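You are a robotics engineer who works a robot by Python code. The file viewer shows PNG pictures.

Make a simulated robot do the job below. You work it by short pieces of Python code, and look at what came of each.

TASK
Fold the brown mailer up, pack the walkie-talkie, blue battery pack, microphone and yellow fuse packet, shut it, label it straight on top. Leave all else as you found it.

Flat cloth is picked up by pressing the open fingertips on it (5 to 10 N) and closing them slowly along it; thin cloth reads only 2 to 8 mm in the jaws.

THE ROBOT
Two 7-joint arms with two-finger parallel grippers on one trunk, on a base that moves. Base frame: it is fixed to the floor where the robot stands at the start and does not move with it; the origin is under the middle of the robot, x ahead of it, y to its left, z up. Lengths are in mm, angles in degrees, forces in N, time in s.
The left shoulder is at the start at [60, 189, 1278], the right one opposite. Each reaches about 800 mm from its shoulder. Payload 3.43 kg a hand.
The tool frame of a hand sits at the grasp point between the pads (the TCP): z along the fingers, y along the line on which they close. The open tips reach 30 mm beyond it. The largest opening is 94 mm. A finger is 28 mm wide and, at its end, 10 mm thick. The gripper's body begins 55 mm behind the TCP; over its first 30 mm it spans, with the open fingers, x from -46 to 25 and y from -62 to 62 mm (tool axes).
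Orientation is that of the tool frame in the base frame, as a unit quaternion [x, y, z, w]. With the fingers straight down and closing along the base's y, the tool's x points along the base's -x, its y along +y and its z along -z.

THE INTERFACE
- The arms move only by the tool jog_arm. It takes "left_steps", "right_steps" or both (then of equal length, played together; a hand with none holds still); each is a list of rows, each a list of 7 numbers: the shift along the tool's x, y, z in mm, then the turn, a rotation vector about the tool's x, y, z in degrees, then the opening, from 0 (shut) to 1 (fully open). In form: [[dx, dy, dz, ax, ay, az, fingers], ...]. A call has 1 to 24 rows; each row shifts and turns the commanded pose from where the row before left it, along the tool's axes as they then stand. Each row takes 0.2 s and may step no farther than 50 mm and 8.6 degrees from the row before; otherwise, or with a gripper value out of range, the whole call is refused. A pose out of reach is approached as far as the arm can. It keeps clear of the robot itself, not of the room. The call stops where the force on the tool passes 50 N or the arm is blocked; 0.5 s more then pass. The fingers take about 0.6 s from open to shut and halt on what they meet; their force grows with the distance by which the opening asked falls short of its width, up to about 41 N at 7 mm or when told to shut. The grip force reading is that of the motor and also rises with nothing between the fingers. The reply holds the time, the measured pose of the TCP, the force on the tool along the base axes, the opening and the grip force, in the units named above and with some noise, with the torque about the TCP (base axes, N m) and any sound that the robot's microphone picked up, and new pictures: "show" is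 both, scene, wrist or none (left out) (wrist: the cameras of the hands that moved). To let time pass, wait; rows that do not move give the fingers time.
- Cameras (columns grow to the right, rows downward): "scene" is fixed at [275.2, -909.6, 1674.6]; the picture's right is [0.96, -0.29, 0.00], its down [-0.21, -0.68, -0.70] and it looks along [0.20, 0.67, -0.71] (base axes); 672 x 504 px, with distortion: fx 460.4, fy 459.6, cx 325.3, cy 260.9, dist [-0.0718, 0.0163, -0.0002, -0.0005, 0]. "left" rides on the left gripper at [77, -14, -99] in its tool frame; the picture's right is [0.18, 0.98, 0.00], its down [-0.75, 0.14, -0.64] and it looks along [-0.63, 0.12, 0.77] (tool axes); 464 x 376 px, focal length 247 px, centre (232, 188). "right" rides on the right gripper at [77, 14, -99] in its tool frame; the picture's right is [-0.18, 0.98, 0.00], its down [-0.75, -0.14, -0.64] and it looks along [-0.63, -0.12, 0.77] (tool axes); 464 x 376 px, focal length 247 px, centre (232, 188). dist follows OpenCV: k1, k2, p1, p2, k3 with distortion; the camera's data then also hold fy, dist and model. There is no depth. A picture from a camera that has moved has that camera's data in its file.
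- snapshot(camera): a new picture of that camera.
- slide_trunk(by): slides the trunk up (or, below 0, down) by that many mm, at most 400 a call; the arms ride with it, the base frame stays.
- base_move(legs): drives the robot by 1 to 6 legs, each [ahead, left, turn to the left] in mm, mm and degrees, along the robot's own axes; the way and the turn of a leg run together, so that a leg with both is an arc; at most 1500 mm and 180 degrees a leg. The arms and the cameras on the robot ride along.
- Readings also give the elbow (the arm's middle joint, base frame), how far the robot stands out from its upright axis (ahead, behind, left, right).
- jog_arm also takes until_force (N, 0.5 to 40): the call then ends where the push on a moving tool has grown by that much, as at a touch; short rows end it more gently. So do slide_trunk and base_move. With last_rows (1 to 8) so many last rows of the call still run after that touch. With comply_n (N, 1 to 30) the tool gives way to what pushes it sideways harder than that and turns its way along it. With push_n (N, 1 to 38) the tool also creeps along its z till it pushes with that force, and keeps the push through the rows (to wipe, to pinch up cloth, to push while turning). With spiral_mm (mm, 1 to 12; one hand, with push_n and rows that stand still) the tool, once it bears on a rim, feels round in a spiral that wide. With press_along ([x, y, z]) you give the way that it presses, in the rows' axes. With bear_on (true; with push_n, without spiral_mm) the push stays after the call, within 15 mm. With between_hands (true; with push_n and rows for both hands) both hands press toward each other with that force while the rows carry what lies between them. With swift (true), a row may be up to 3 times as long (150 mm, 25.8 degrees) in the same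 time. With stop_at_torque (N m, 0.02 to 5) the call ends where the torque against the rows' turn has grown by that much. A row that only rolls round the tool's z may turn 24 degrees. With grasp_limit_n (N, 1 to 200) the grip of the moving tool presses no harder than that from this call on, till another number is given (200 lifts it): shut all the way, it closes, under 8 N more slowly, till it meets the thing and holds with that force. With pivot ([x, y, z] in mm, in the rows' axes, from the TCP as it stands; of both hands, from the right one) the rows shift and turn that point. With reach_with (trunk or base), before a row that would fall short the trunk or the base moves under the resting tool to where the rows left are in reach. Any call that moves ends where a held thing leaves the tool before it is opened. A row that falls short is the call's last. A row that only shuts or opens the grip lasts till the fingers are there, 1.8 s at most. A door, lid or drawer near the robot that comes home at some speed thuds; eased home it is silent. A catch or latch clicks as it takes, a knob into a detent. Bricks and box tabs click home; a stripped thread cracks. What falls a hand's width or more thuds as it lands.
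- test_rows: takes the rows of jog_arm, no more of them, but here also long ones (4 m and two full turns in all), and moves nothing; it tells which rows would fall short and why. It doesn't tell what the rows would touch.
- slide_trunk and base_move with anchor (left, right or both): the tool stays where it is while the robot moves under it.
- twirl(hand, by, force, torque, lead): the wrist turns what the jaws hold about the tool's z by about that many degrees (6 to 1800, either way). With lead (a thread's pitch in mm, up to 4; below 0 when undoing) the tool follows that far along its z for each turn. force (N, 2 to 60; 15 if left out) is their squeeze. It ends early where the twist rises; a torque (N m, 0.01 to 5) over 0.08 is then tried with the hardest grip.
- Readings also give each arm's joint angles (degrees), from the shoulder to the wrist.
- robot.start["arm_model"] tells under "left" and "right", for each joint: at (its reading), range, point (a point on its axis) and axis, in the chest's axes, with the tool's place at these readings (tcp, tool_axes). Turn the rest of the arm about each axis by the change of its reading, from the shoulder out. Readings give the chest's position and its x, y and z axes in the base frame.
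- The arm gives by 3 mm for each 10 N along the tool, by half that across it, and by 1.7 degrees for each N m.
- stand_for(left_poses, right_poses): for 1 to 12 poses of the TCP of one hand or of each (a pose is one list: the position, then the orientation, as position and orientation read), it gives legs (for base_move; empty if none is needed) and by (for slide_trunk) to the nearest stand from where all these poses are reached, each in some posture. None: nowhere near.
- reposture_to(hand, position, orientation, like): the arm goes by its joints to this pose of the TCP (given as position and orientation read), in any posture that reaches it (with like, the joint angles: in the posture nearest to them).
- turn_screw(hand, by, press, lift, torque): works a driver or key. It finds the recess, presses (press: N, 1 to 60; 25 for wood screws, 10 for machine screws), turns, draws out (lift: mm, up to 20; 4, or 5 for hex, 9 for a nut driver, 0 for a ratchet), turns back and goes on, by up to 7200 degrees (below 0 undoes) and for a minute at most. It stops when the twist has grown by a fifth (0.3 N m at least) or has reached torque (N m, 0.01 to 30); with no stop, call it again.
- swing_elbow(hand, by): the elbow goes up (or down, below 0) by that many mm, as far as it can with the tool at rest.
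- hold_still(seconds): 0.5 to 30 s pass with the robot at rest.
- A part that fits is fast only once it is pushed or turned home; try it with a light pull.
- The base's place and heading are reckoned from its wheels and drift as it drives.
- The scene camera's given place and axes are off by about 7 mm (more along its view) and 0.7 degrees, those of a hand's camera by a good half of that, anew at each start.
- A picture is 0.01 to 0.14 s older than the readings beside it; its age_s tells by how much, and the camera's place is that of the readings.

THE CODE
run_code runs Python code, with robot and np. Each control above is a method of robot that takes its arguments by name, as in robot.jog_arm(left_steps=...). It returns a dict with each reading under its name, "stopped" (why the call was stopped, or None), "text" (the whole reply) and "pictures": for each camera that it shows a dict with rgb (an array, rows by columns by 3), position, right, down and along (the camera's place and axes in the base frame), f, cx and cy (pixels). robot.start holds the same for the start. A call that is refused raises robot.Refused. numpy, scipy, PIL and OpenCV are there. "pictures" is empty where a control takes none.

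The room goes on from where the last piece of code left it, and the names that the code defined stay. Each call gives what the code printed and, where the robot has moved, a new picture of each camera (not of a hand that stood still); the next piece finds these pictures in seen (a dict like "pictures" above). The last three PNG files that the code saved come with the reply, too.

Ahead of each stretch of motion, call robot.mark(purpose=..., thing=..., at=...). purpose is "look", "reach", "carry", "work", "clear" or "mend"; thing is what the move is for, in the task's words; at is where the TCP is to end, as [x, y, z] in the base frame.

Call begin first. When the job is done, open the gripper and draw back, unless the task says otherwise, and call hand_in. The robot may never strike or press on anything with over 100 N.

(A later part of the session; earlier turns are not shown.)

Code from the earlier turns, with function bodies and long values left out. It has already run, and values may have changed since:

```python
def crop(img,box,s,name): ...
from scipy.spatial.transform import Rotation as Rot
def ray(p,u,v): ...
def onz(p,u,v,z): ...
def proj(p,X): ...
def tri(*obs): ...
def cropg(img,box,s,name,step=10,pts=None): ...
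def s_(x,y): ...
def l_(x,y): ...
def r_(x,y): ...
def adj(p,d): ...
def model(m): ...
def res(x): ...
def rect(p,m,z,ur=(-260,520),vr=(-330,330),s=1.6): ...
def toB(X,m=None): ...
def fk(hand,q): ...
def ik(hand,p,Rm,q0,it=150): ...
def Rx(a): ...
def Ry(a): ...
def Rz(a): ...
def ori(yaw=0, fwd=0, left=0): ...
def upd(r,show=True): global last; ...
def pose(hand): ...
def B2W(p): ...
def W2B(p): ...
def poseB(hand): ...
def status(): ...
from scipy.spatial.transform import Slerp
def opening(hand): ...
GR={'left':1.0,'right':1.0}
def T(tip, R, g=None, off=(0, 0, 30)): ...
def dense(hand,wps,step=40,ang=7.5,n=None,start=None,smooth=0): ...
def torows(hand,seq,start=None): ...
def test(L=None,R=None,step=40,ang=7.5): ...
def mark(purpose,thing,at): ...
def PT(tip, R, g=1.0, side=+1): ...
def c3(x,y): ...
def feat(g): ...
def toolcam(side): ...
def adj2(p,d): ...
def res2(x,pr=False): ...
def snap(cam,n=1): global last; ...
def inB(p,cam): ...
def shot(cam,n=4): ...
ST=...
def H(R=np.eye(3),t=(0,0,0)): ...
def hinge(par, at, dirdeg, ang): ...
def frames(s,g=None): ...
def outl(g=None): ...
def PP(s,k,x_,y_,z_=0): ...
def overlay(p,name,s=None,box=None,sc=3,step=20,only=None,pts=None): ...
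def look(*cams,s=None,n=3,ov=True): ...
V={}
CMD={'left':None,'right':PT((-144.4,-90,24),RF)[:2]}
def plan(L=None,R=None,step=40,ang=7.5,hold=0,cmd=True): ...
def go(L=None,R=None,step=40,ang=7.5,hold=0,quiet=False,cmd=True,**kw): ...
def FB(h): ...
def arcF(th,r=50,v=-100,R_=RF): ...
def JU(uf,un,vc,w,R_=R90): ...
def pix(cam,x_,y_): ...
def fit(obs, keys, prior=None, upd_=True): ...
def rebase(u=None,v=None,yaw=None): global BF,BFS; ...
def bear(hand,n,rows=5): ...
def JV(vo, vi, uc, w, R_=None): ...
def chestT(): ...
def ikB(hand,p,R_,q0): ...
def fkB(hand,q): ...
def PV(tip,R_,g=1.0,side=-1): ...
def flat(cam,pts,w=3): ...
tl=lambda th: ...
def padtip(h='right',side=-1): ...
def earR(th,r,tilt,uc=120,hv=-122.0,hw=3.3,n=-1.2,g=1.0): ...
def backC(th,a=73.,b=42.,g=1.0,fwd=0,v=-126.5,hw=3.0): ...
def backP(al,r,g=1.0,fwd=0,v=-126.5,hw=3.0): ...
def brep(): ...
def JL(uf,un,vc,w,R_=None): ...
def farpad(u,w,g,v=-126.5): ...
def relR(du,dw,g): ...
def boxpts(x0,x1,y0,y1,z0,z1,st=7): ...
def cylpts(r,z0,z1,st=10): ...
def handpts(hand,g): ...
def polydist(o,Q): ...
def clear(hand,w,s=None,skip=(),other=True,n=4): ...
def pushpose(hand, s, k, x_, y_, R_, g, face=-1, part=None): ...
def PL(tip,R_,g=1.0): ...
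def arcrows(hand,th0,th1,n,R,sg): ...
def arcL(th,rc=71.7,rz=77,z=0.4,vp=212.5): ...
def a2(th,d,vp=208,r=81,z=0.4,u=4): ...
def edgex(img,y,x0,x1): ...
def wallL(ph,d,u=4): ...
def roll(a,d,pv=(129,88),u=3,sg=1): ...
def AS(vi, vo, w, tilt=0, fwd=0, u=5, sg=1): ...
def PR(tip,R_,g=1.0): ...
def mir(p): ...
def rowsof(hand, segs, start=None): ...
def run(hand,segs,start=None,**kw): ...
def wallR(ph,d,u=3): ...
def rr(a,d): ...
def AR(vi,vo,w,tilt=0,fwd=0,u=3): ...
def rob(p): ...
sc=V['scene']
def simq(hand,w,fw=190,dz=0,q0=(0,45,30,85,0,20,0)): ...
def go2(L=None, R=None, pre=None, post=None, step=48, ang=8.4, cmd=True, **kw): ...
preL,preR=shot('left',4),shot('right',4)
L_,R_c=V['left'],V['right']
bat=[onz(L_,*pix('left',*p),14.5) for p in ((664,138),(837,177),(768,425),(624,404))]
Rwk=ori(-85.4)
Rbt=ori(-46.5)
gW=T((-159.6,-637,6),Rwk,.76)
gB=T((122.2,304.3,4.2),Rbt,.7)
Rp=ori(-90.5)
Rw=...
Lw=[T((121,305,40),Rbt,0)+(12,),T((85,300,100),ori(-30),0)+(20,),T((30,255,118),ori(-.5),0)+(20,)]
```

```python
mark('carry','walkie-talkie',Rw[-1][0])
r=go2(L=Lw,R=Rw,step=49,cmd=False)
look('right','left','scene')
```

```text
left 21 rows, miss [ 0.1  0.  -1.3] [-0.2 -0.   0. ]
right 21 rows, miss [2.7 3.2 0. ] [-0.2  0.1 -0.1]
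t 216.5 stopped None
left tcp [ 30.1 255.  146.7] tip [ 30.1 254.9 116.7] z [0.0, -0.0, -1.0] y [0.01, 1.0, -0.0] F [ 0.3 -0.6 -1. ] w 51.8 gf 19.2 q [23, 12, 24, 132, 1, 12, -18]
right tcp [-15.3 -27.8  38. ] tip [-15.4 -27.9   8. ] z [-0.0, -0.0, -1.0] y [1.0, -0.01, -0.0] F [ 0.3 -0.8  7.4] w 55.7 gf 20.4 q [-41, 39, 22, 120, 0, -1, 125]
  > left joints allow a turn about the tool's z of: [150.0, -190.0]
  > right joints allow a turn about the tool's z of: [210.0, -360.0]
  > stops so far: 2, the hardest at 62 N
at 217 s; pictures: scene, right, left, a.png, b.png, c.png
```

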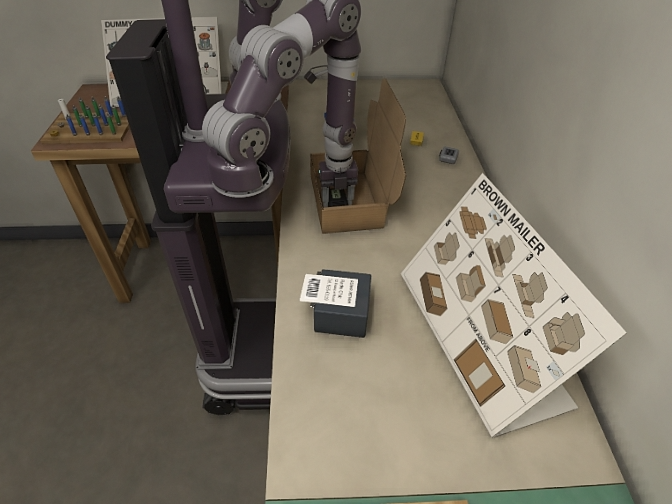

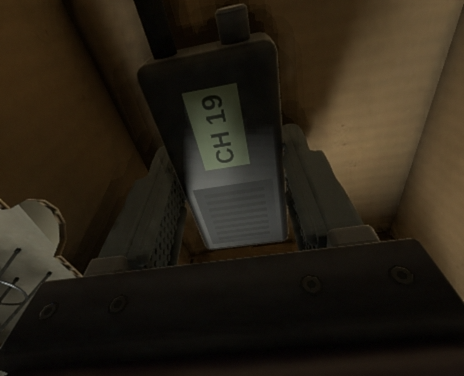

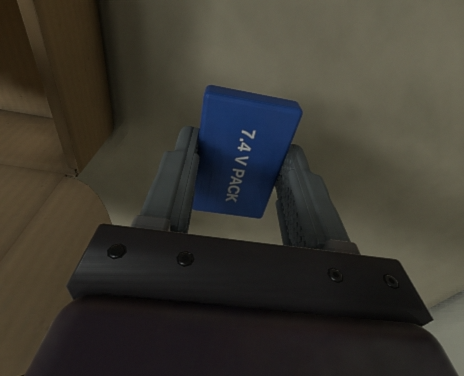

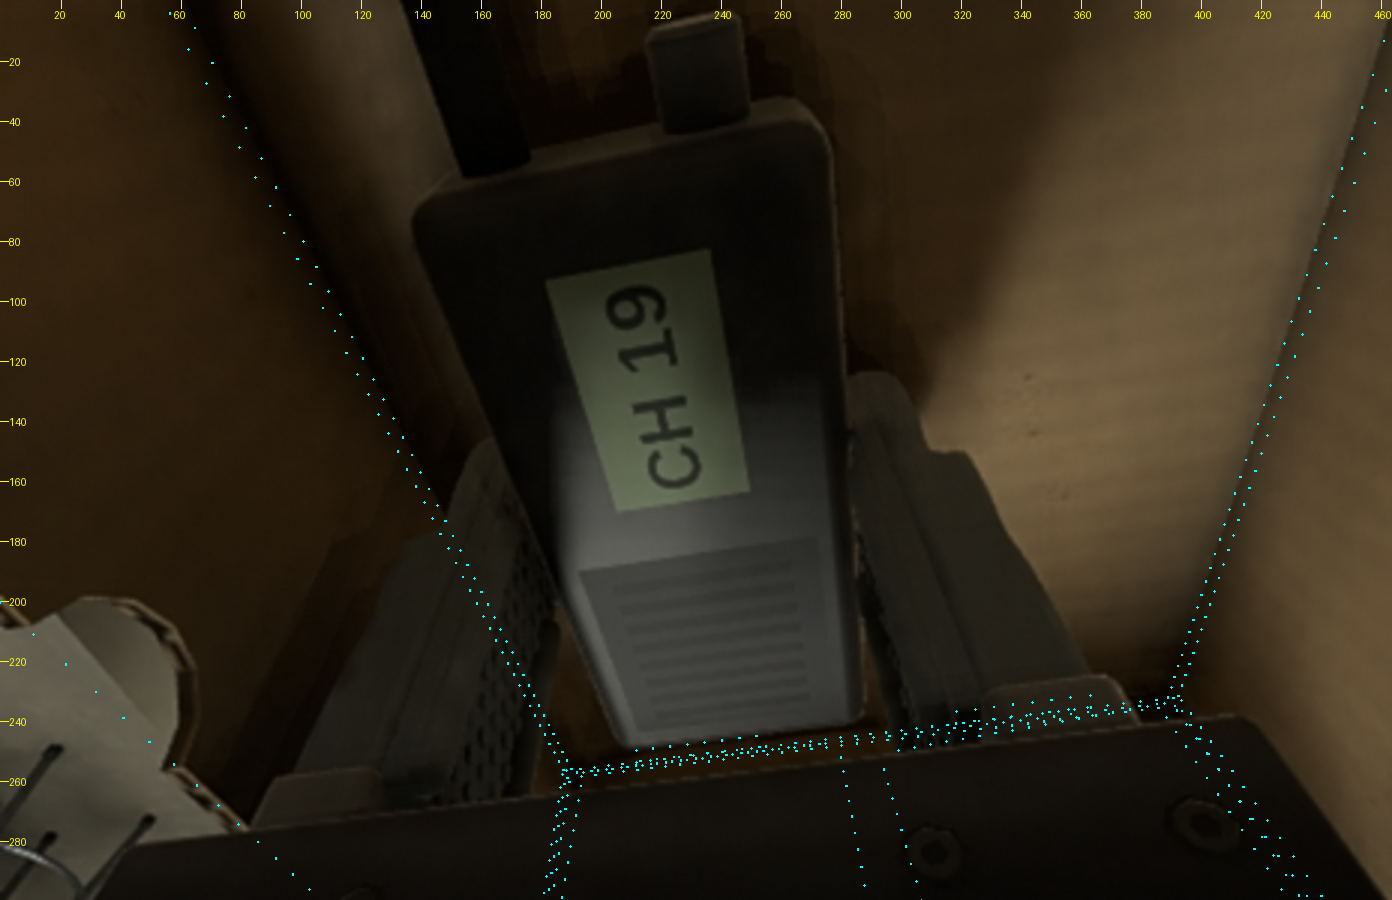

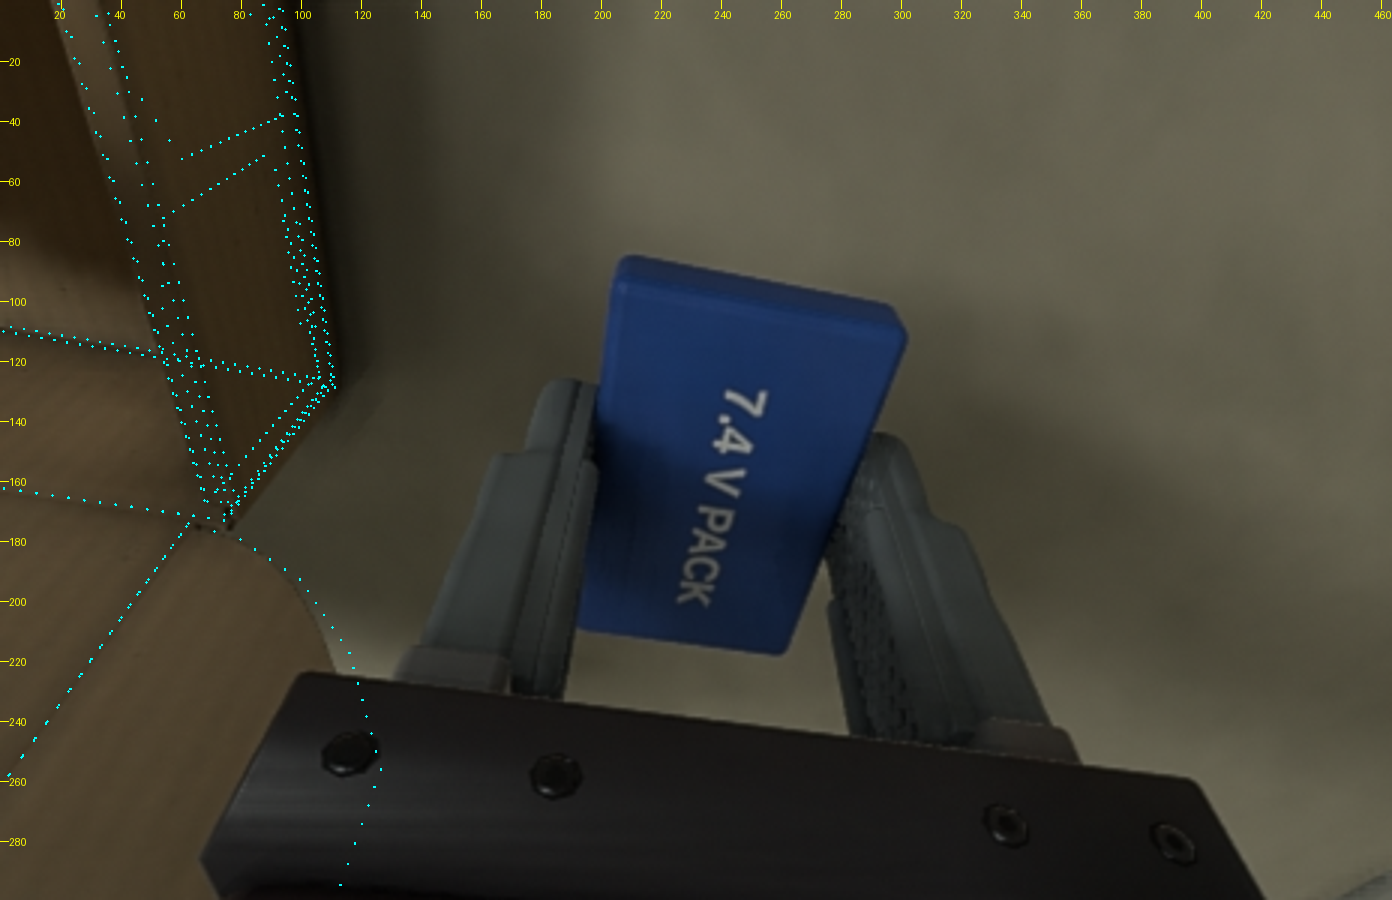

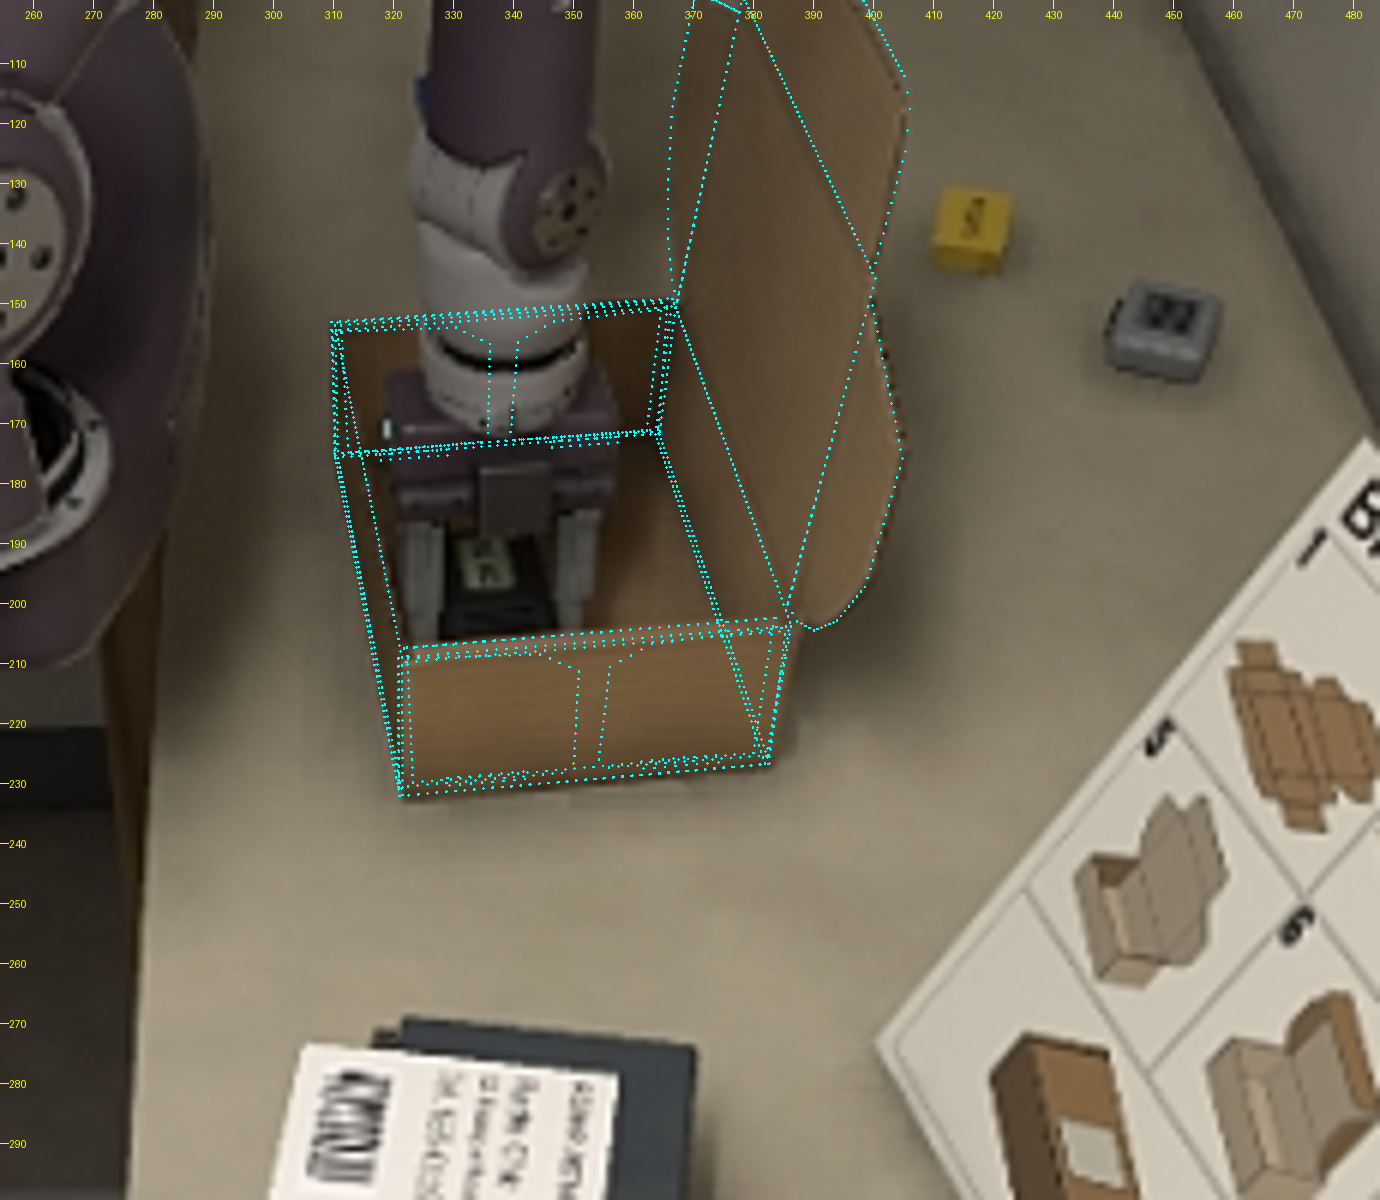

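```python
from scipy.interpolate import PchipInterpolator
def keyrows(hand,keys,start=None,N=None):
    # keys: (row number, (p,R,g)); smooth, never overshooting, through them
    st=start or (CMD[hand] if CMD[hand] is not None else poseB(hand))
    ts=[0]+[k[0] for k in keys];N=N or ts[-1]
    P=np.array([st[0]]+[k[1][0] for k in keys]);Rs=[st[1]]+[k[1][1] for k in keys];gs=[GR[hand]]
    for k in keys: gs.append(gs[-1] if k[1][2] is None else k[1][2])
    f=PchipInterpolator(ts,P);sl=Slerp(ts,Rot.from_matrix(np.array(Rs)))
    seq=[(f(min(t,ts[-1])),sl(min(t,ts[-1])).as_matrix(),float(np.interp(t,ts,gs))) for t in range(1,N+1)]
    return torows(hand,seq,st),seq
def play(L=None,R=None,dry=False,chk=None,**kw):
    ws={h:w for h,w in (('left',L),('right',R)) if w};N=max(w[-1][0] for w in ws.values());pl={};sq={}
    for h,w in ws.items():
        pl[h],sq[h]=keyrows(h,w,N=N);a=np.array(pl[h]);ms,ma=np.linalg.norm(a[:,:3],axis=1).max(),np.linalg.norm(a[:,3:6],axis=1).max()
        if dry or ms>50 or ma>8.6: print(h,N,'rows; longest',round(ms,1),'mm',round(ma,1),'deg')
        if not dry and (ms>50 or ma>8.6): raise ValueError('rows too long')
    if dry:
        for h in ws:
            oh='left' if h=='right' else 'right';c=[]
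            for i,w in enumerate(sq[h]):
                o=sq[oh][i] if oh in sq else True
                c+=[(d,i+1,a_,b_) for d,a_,b_ in clear(h,(w[0],w[1],max(w[2],(chk or {}).get(h,0))),other=o,skip=(chk or {}).get('skip',()),n=3)]
            best={}
            for d,i,a_,b_ in sorted(c): best.setdefault(b_,(d,i,a_))
            print(h,dict(list(best.items())[:6]))
        if N<=24: print(robot.test_rows(**{h+'_steps':v for h,v in pl.items()})['text'])
        return sq
    k=int(np.ceil(N/24));m=int(np.ceil(N/k))
    for i in range(0,N,m):
        r=upd(robot.jog_arm(**{h+'_steps':v[i:i+m] for h,v in pl.items()},**kw),False)
        for h,v in pl.items(): GR[h]=v[i:i+m][-1][6]
        if r['stopped'] or 'out of reach' in r['text']: break
    for h,w in ws.items():
        CMD[h]=None if (r['stopped'] or 'out of reach' in r['text']) else w[-1][1][:2]
        p,R_=poseB(h);print(h,N,'rows, miss',p-w[-1][1][0],np.degrees(Rot.from_matrix(R_@w[-1][1][1].T).as_rotvec()))
    status();return r
def here(h,g=None,d=(0,0,0)):
    p,R_=CMD[h] if CMD[h] is not None else poseB(h);return (p+np.array(d,float),R_,g)
pr,Rr=poseB('right');CMD['right']=(pr+[0,0,-2],Rr);CMD['left']=None
Rb0=ori(-.5)
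Rk=[(1,here('right',.69)),(2,T((-15.3,-28,20),Rp,.69)),(5,T((-15,-32,105),Rp,.69)),(10,T((-10,-190,150),ori(-52),.6)),(17,T((0,-270,190),ori(0),.5))]
Lk=[(4,here('left',0)),(10,T((37,88,112),Rb0,0)),(12,T((38,70.5,80),Rb0,0)),(15,T((38,70.5,18),Rb0,0)),(17,T((38,70.5,8.3),Rb0,0))]
sq=play(Lk,Rk,dry=True,chk={'left':.61})
```

```text
left 17 rows; longest 38.6 mm 0.0 deg
right 17 rows; longest 42.9 mm 7.7 deg
left {'iL': (4.0, 16, 'f+'), 'pL': (5.3, 16, 'f+'), 'base': (5.3, 17, 'f+'), 'eBL': (5.6, 15, 'f+'), 'lid': (23.4, 11, 'body'), 'dL': (26.9, 9, 'body')}
right {'base': (2.9, 1, 'f+'), 'bench': (5.9, 1, 'f+'), 'f': (6.0, 2, 'f-'), 'pR': (48.4, 7, 'f-'), 'iR': (49.3, 7, 'f-'), 'dR': (55.4, 8, 'body')}
every row is in reach
at 217 s; pictures: scene
```

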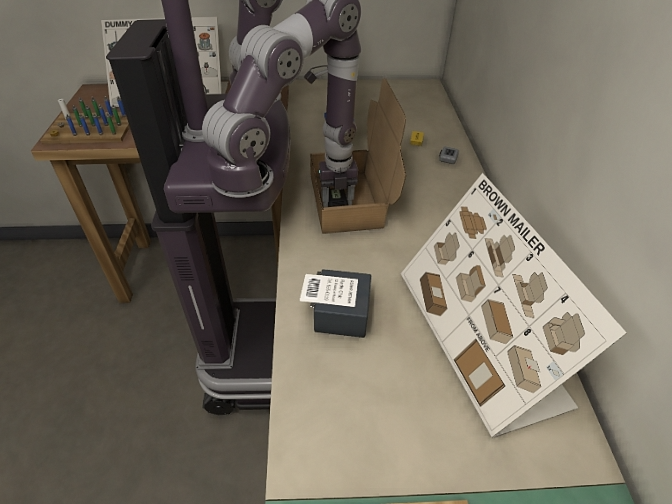

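```python
mark('carry','blue battery pack',Lk[-1][1][0])
r=play(Lk,Rk)
look('left','right','scene')
```

```text
left 17 rows, miss [ 1.1 -0.6 -0.2] [0. 0. 0.]
right 17 rows, miss [-0.2 -1.5  3.3] [ 0.1 -0.2  0.5]
t 221.8 stopped None
left tcp [39.1 69.9 38.1] tip [39.1 69.9  8.1] z [0.0, 0.0, -1.0] y [0.01, 1.0, 0.0] F [-0.4  0.1 -1.3] w 51.8 gf 18.7 q [-19, 29, 38, 113, 3, 0, 22]
right tcp [  -0.2 -271.5  223.3] tip [  -0.  -271.5  193.3] z [0.0, 0.0, -1.0] y [-0.01, 1.0, 0.0] F [-0.5 -0.5 -0.4] w 46.3 gf 0.0 q [12, 6, 10, 134, 0, 30, -19]
  > left joints allow a turn about the tool's z of: [360.0, -310.0]
  > right joints allow a turn about the tool's z of: [190.0, -150.0]
  > stops so far: 2, the hardest at 62 N
at 222 s; pictures: scene, right, left, a.png, b.png, c.png
```

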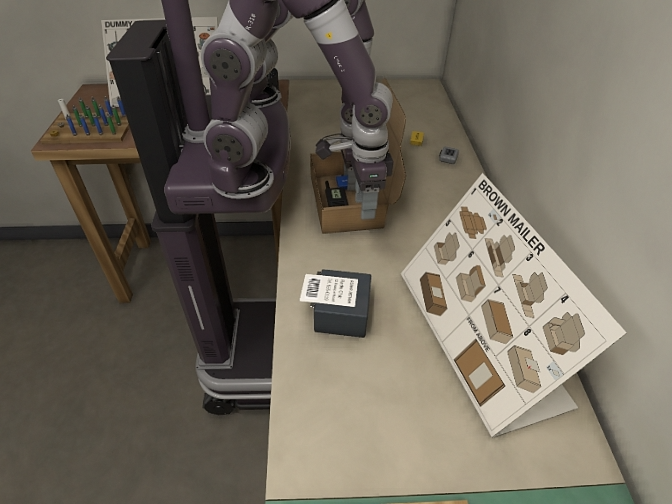

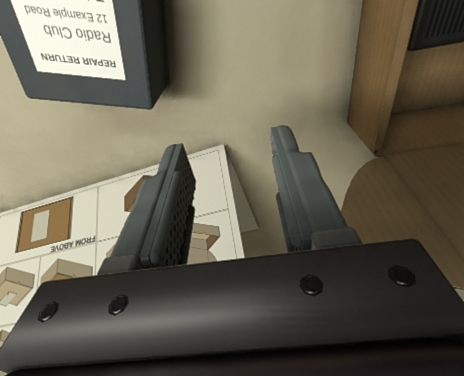

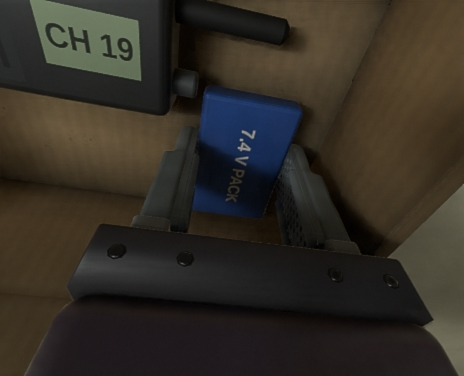

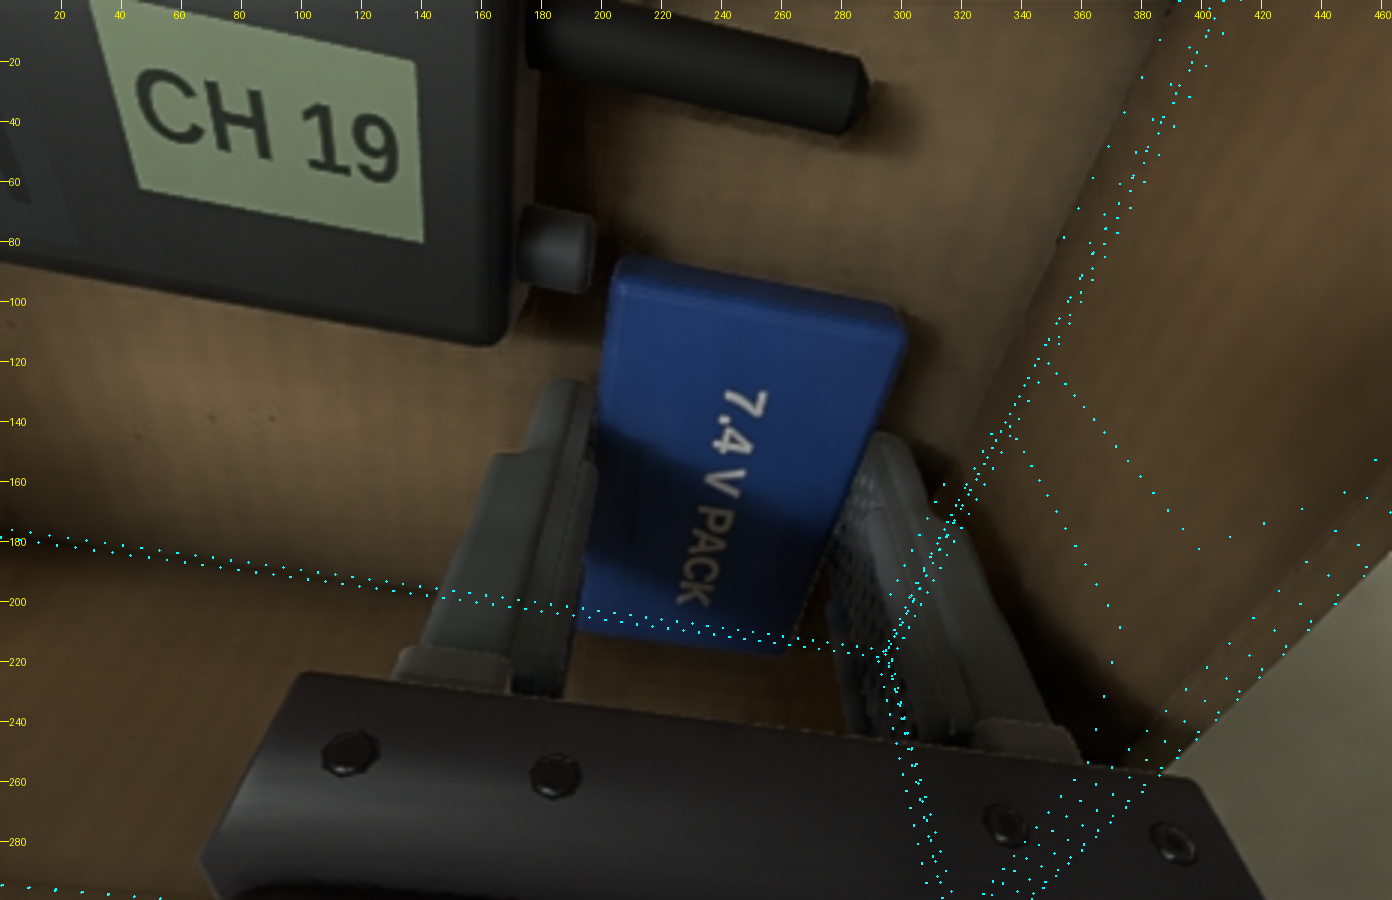

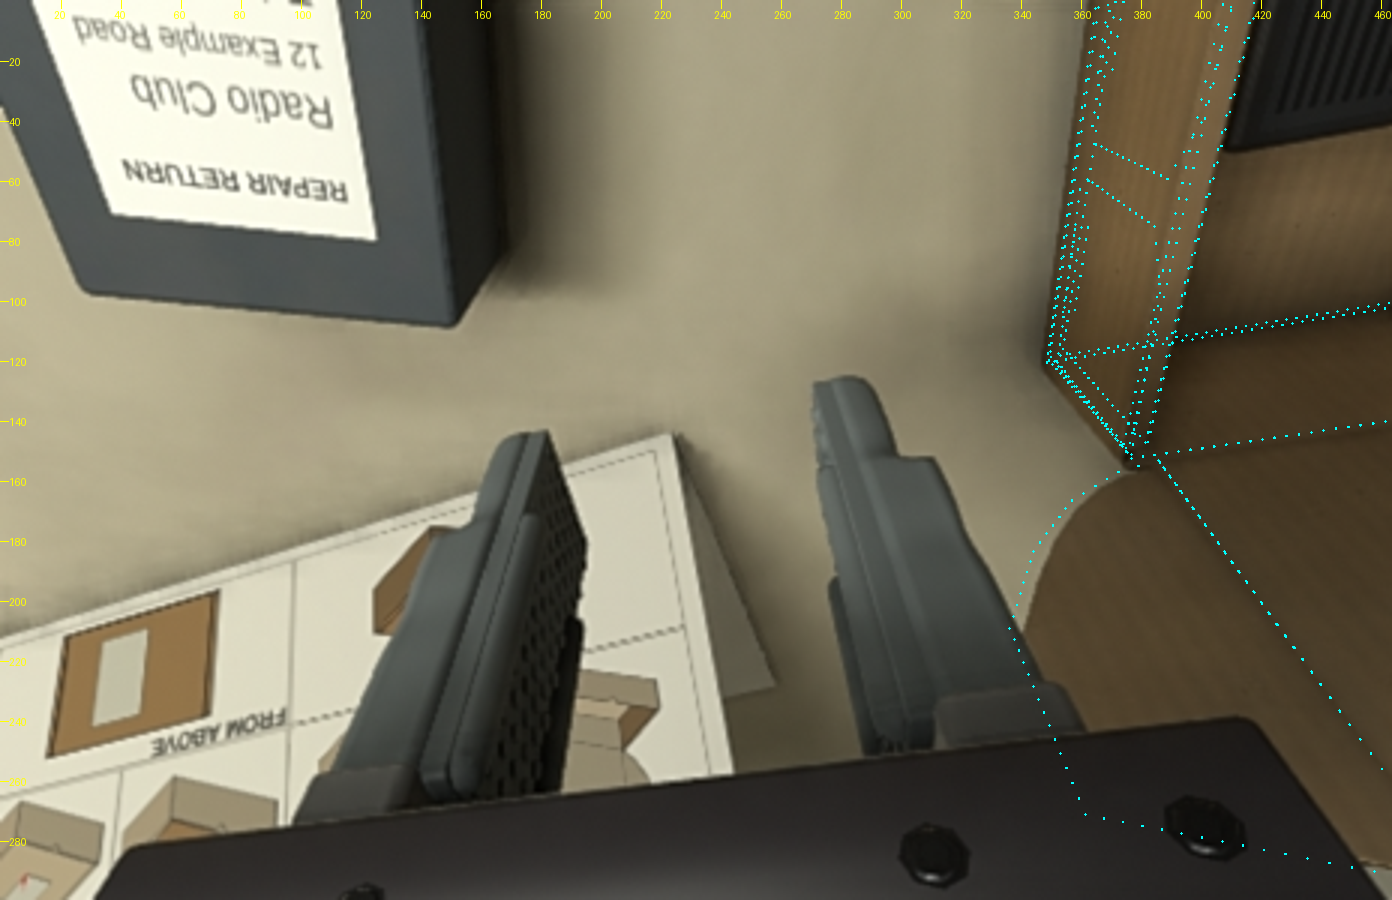

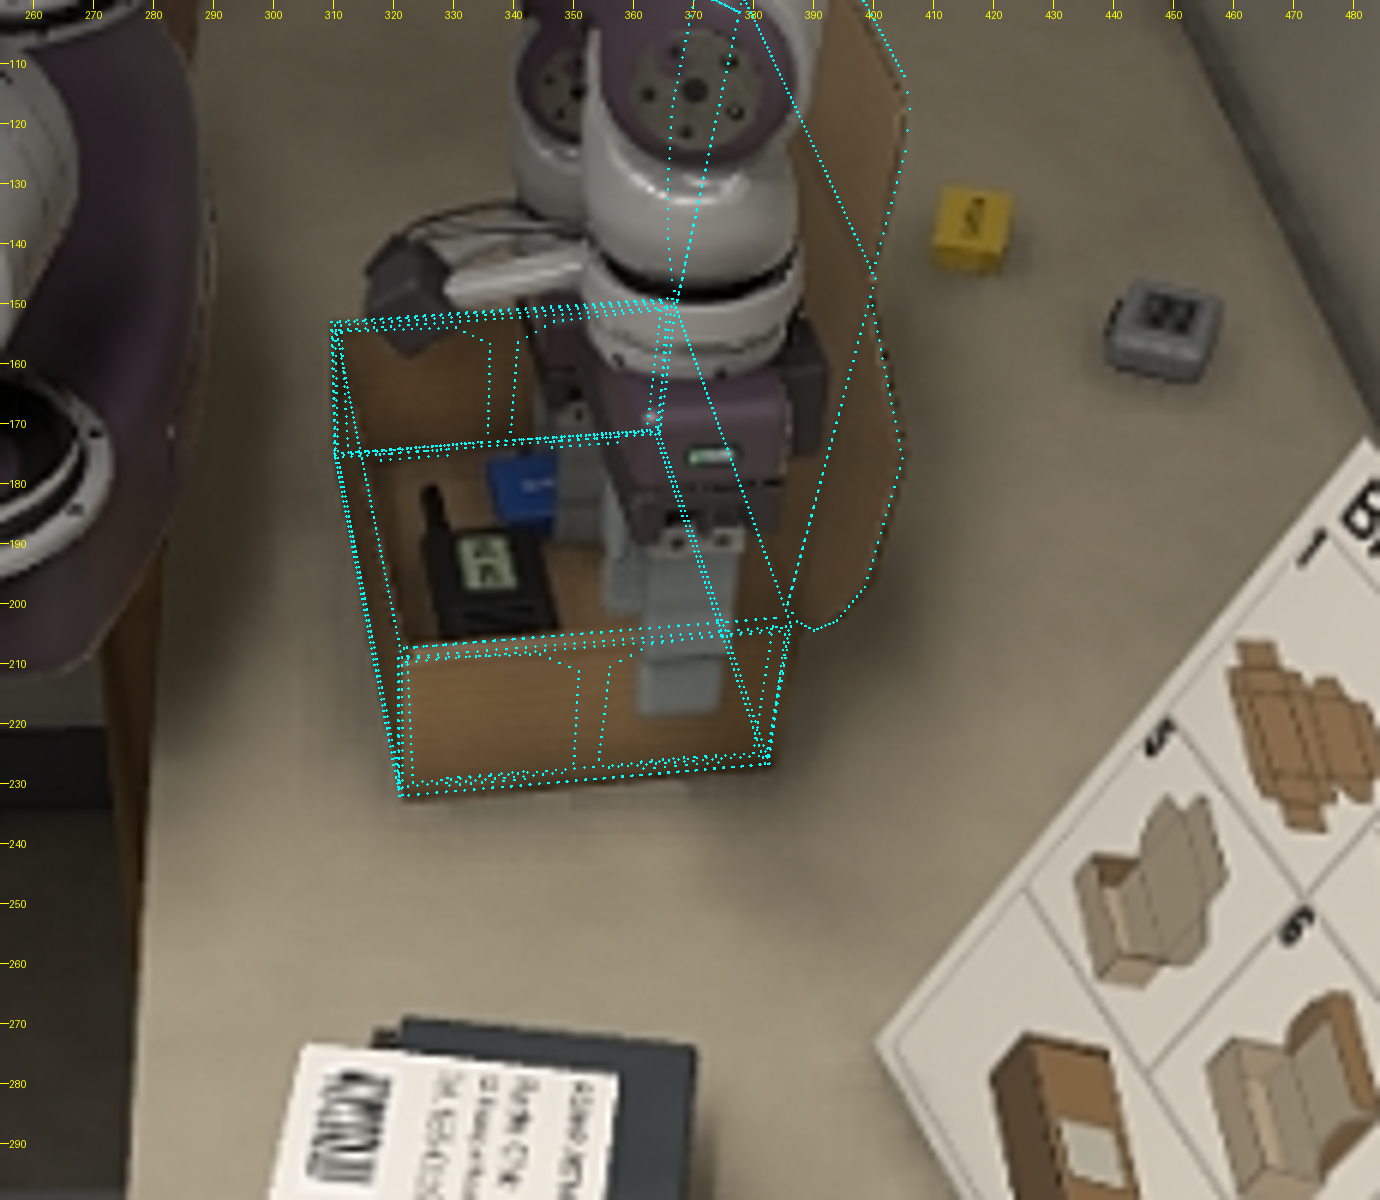

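```python
labA=V['right']
Rmic=Rz(-29)@ori(0,6)
Lk=[(1,here('left',0,(0,0,-2.5))),(2,here('left',.62,(0,0,-2.5))),(3,T((38,70.5,20),Rb0,.62)),(6,T((35,78,112),Rb0,.62)),(10,T((45,245,125),Rb0,.75)),(13,T((160,285,125),ori(-6),.9)),(17,T((315,225,100),Rz(-24)@ori(0,5),.92)),(19,T((360,177,72),Rmic,.92))]
sq=play(Lk,dry=True)
def armclear(hand,w,q0):
    q,e1,e2=ikB(hand,w[0],w[1],q0);c,A=chestT();pts=np.array([W2B(c+A@p) for p in fk(hand,q)[2]])
    X=np.vstack([np.linspace(a,b,12) for a,b in zip(pts[1:-1],pts[2:])]);Fm=frames(ST);res=[]
    for k,o in outl().items():
        Mi=np.linalg.inv(Fm[k]);Q=X@Mi[:3,:3].T+Mi[:3,3];res.append((round(float(np.min(np.hypot(polydist(o,Q[:,:2]),Q[:,2])))),k))
    return np.round(q).astype(int).tolist(),round(e1,1),sorted(res)[:2]
for w in (Lk[-2][1],Lk[-1][1],T((368,172,5),Rmic,.9)): print(armclear('left',w,[8,70,10,50,0,40,-30]))
```

```text
left 19 rows; longest 54.9 mm 4.7 deg
left {'base': (2.8, 1, 'f+'), 'iL': (3.6, 2, 'f+'), 'pL': (4.9, 3, 'f+'), 'eBL': (5.3, 3, 'f+'), 'bench': (5.8, 1, 'f+'), 'dL': (23.4, 11, 'body')}
every row is in reach
([12, 50, 14, 67, 4, 45, -32], np.float64(0.0), [(178, 'tk'), (202, 'dL')])
([7, 64, 8, 52, 4, 50, -32], np.float64(0.0), [(140, 'tk'), (193, 'lid')])
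([6, 76, 6, 44, 4, 49, -31], np.float64(0.1), [(96, 'tk'), (140, 'lid')])
at 222 s; pictures: scene
```

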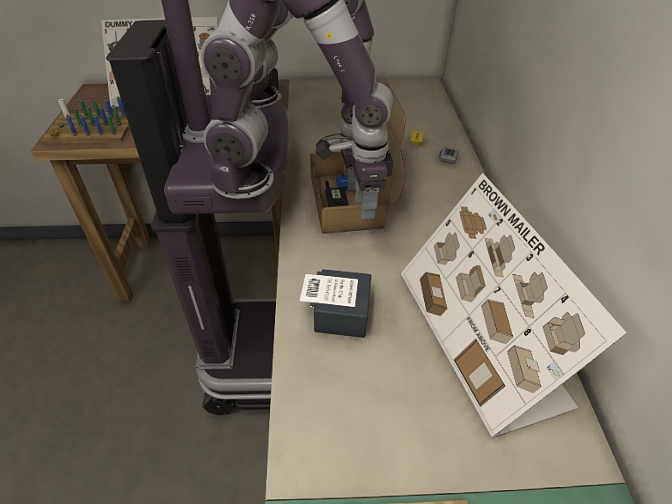

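```python
Lk=Lk[:3]+[(6,T((35,82,112),Rb0,.62)),(11,T((48,245,125),Rb0,.75)),(14,T((155,287,125),ori(-6),.9)),(19,T((318,222,100),Rz(-24)@ori(0,5),.92)),(21,T((360,177,72),Rmic,.92))]
mark('reach','microphone',T((368,172,5),Rmic)[0])
r=play(Lk)
look('left','scene',ov=False)
```

```text
left 21 rows, miss [-1.   0.6  0.6] [-0.1 -0.2 -0.2]
t 227.2 stopped None
left tcp [356.2 179.1 102.4] tip [359.  177.5  72.6] z [0.09, -0.05, -0.99] y [0.49, 0.87, -0.0] F [-0.2 -0.5 -0.3] w 86.6 gf 0.0 q [7, 63, 7, 56, 4, 49, -32]
right tcp [   0.5 -270.2  222.6] tip [   0.7 -270.2  192.6] z [0.0, 0.0, -1.0] y [-0.01, 1.0, 0.0] F [0.3 0.1 0. ] w 46.3 gf 0.1 q [12, 6, 10, 134, 0, 30, -19]
  > left joints allow a turn about the tool's z of: [140.0, -200.0]
  > stops so far: 2, the hardest at 62 N
at 227 s; pictures: scene, left, a.png, b.png
```

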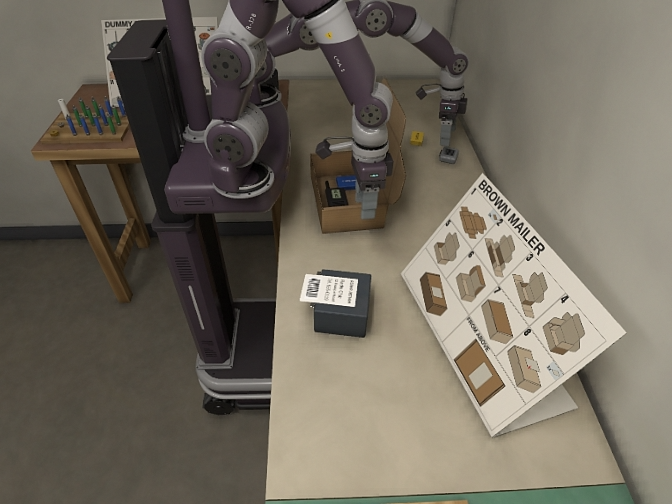

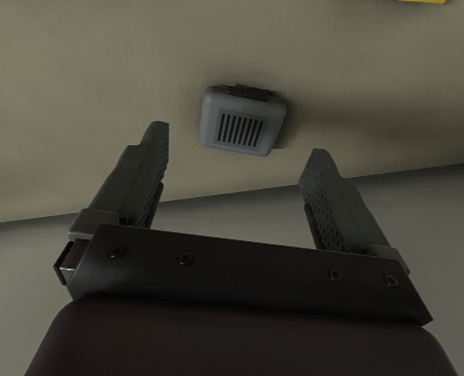

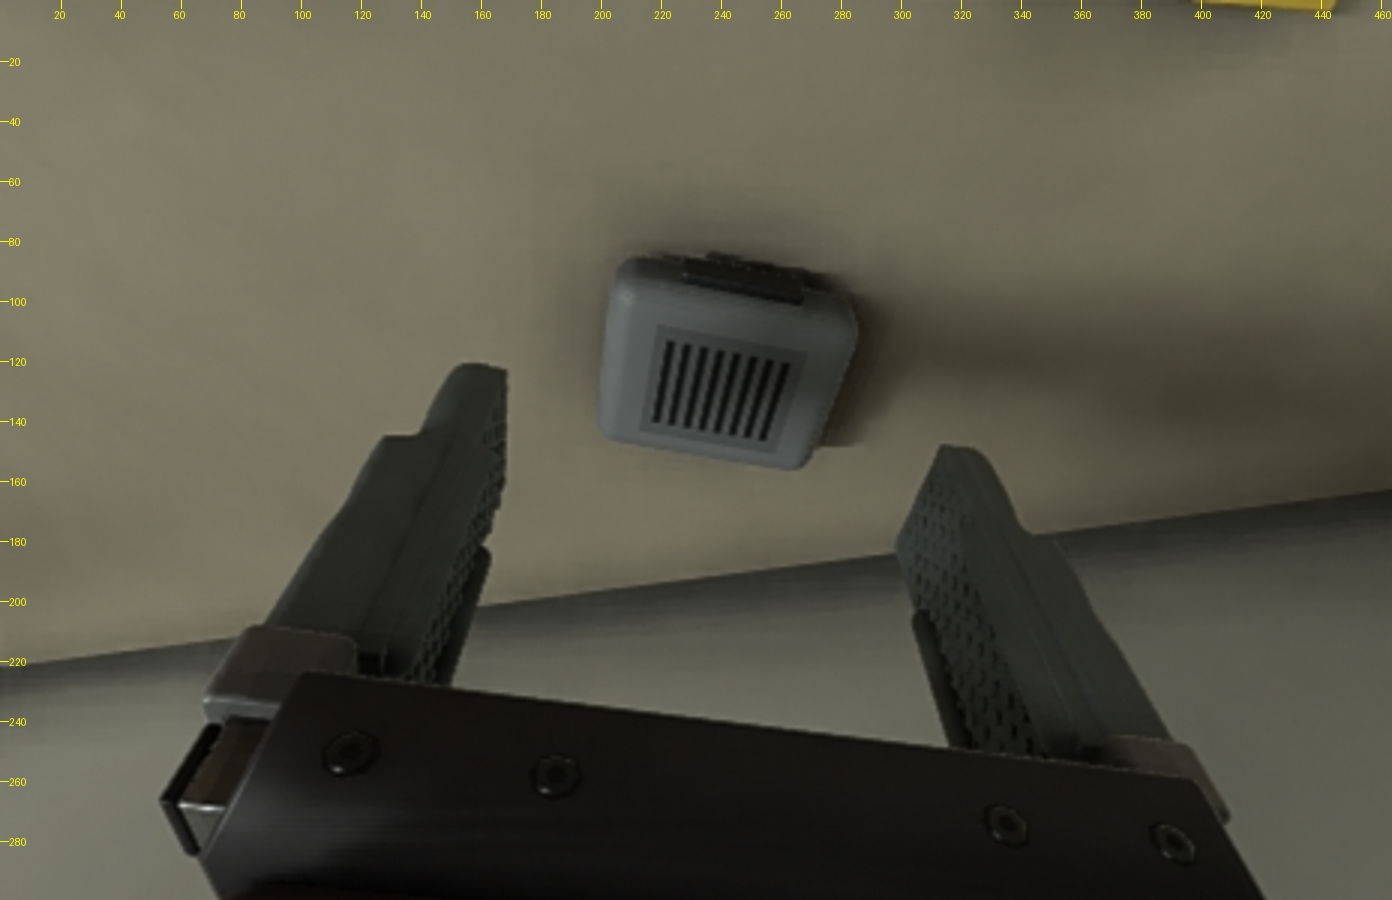

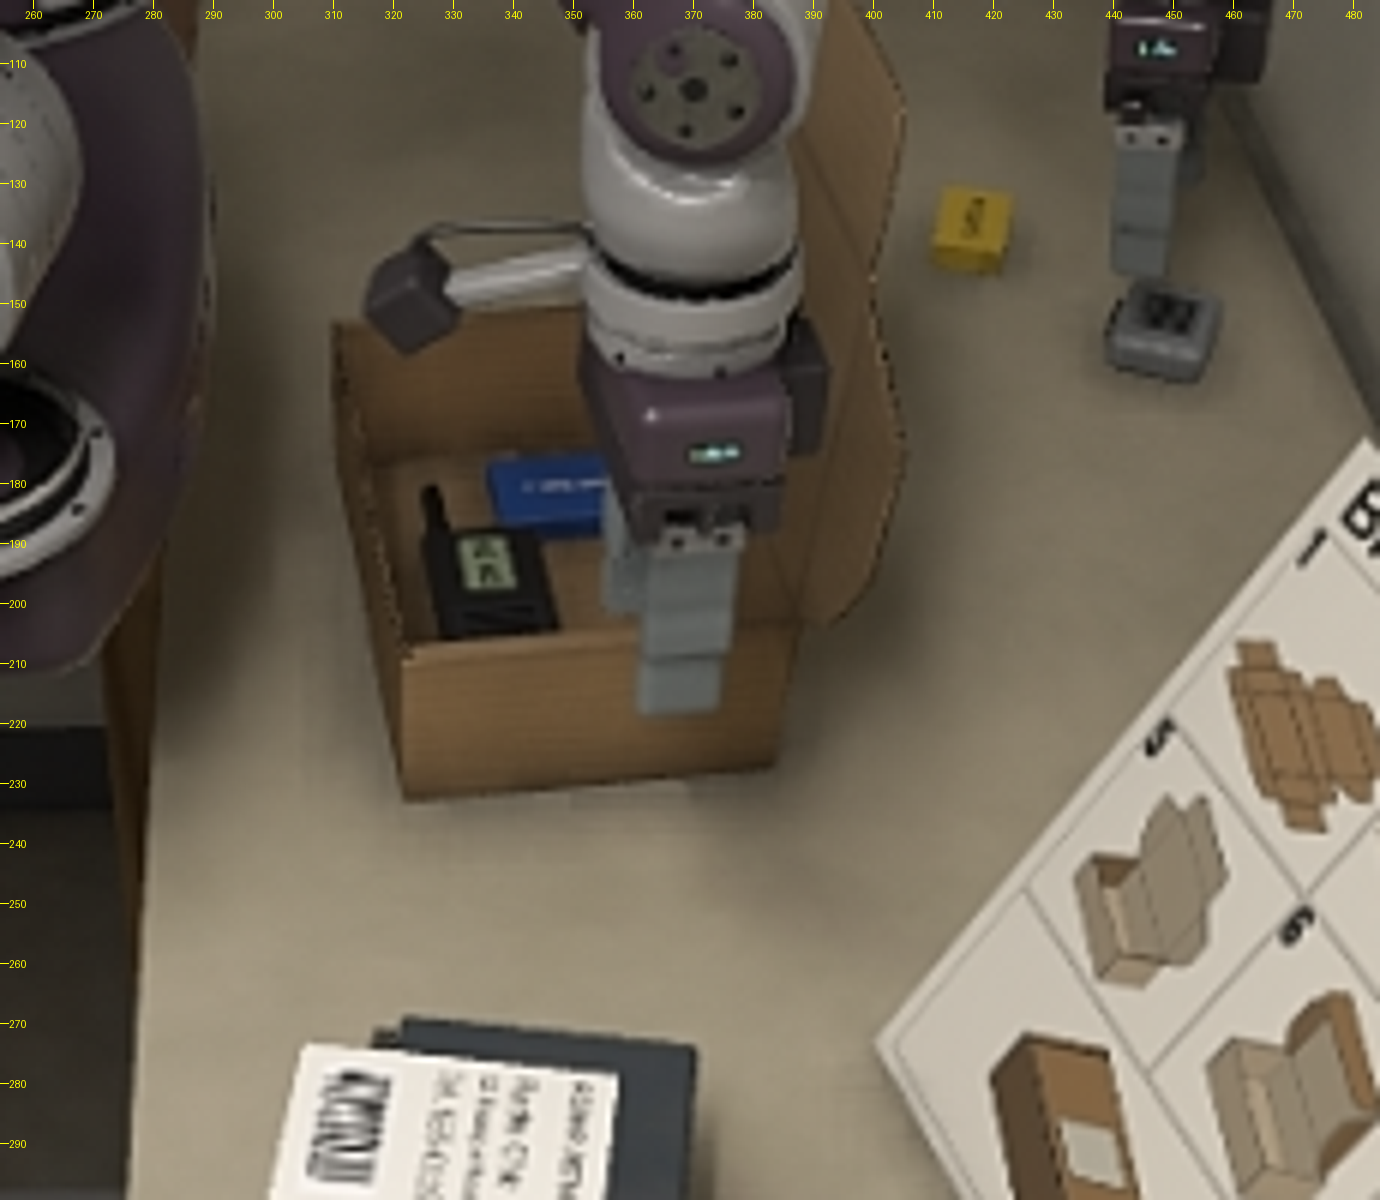

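```python
L_=V['left']
print(tri((L_,*pix('left',722,390)),(sc,449.5,151.8)))
for h in (18,22):
    gq=[onz(L_,*pix('left',*p),h) for p in ((658,324),(808,352),(778,454),(640,429))]
    print(h,np.round(gq,1).tolist(),np.mean(gq,0),np.degrees(np.arctan2(*(gq[1]-gq[0]+gq[2]-gq[3])[[1,0]])))
for p in ((606,330),(600,410),(857,330),(825,430),(700,457),(650,258)): print(p,onz(L_,*pix('left',*p),13))
flat('left',[(1195,2),(1335,8)],14)
```

```text
(array([375.8, 173.7,  19.2]), [0.6003781173283429, 0.6003781173282864])
18 [[351.9, 163.7, 18.0], [371.5, 198.5, 18.0], [401.9, 182.8, 18.0], [381.1, 147.0, 18.0]] [376.6 173.   18. ] 60.17919000072069
22 [[349.9, 164.7, 22.0], [369.1, 198.8, 22.0], [398.8, 183.4, 22.0], [378.5, 148.4, 22.0]] [374.1 173.8  22. ] 60.1791900007207
(606, 330) [351.7 148.6  13. ]
(600, 410) [374.5 136.7  13. ]
(857, 330) [372.1 212.   13. ]
(825, 430) [401.3 197.5  13. ]
(700, 457) [399.7 159.   13. ]
(650, 258) [337.2 166.8  13. ]
(1195, 2) [322.7 285.6  14. ]
(1335, 8) [332.2 311.1  14. ]
at 227 s; pictures: none, as the robot has not moved
```

```python
Rmic=Rz(-30)@ori(0,4.5)
CMD['left']=None
gM=T((373.2,175,5),Rmic,.88)
Lk=[(2,T((371,176,32),Rmic,.9)),(4,gM),(5,(gM[0],gM[1],0))]
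play(Lk,dry=True)
r=play(Lk,grasp_limit_n=18)
look('left',ov=False)
```

```text
left 5 rows; longest 23.6 mm 0.9 deg
left {'bench': (3.9, 4, 'f+')}
every row is in reach
left 5 rows, miss [-1.2  0.2 -0.1] [-0.1  0.1  0.2]
t 229.8 stopped None
left tcp [369.9 176.3  34.8] tip [371.9 175.1   4.9] z [0.07, -0.04, -1.0] y [0.5, 0.87, -0.0] F [ 1.3 -0.5  0.3] w 65.5 gf 15.7 q [6, 80, 3, 41, 3, 53, -31]
right tcp [   0.4 -270.   222.7] tip [   0.5 -270.   192.7] z [0.0, 0.0, -1.0] y [-0.01, 1.0, 0.0] F [-0.  -0.5  0.6] w 46.3 gf 0.1 q [12, 6, 10, 134, 0, 30, -19]
  > left joints allow a turn about the tool's z of: [140.0, -200.0]
  > stops so far: 2, the hardest at 62 N
at 230 s; pictures: scene, left, a.png
```

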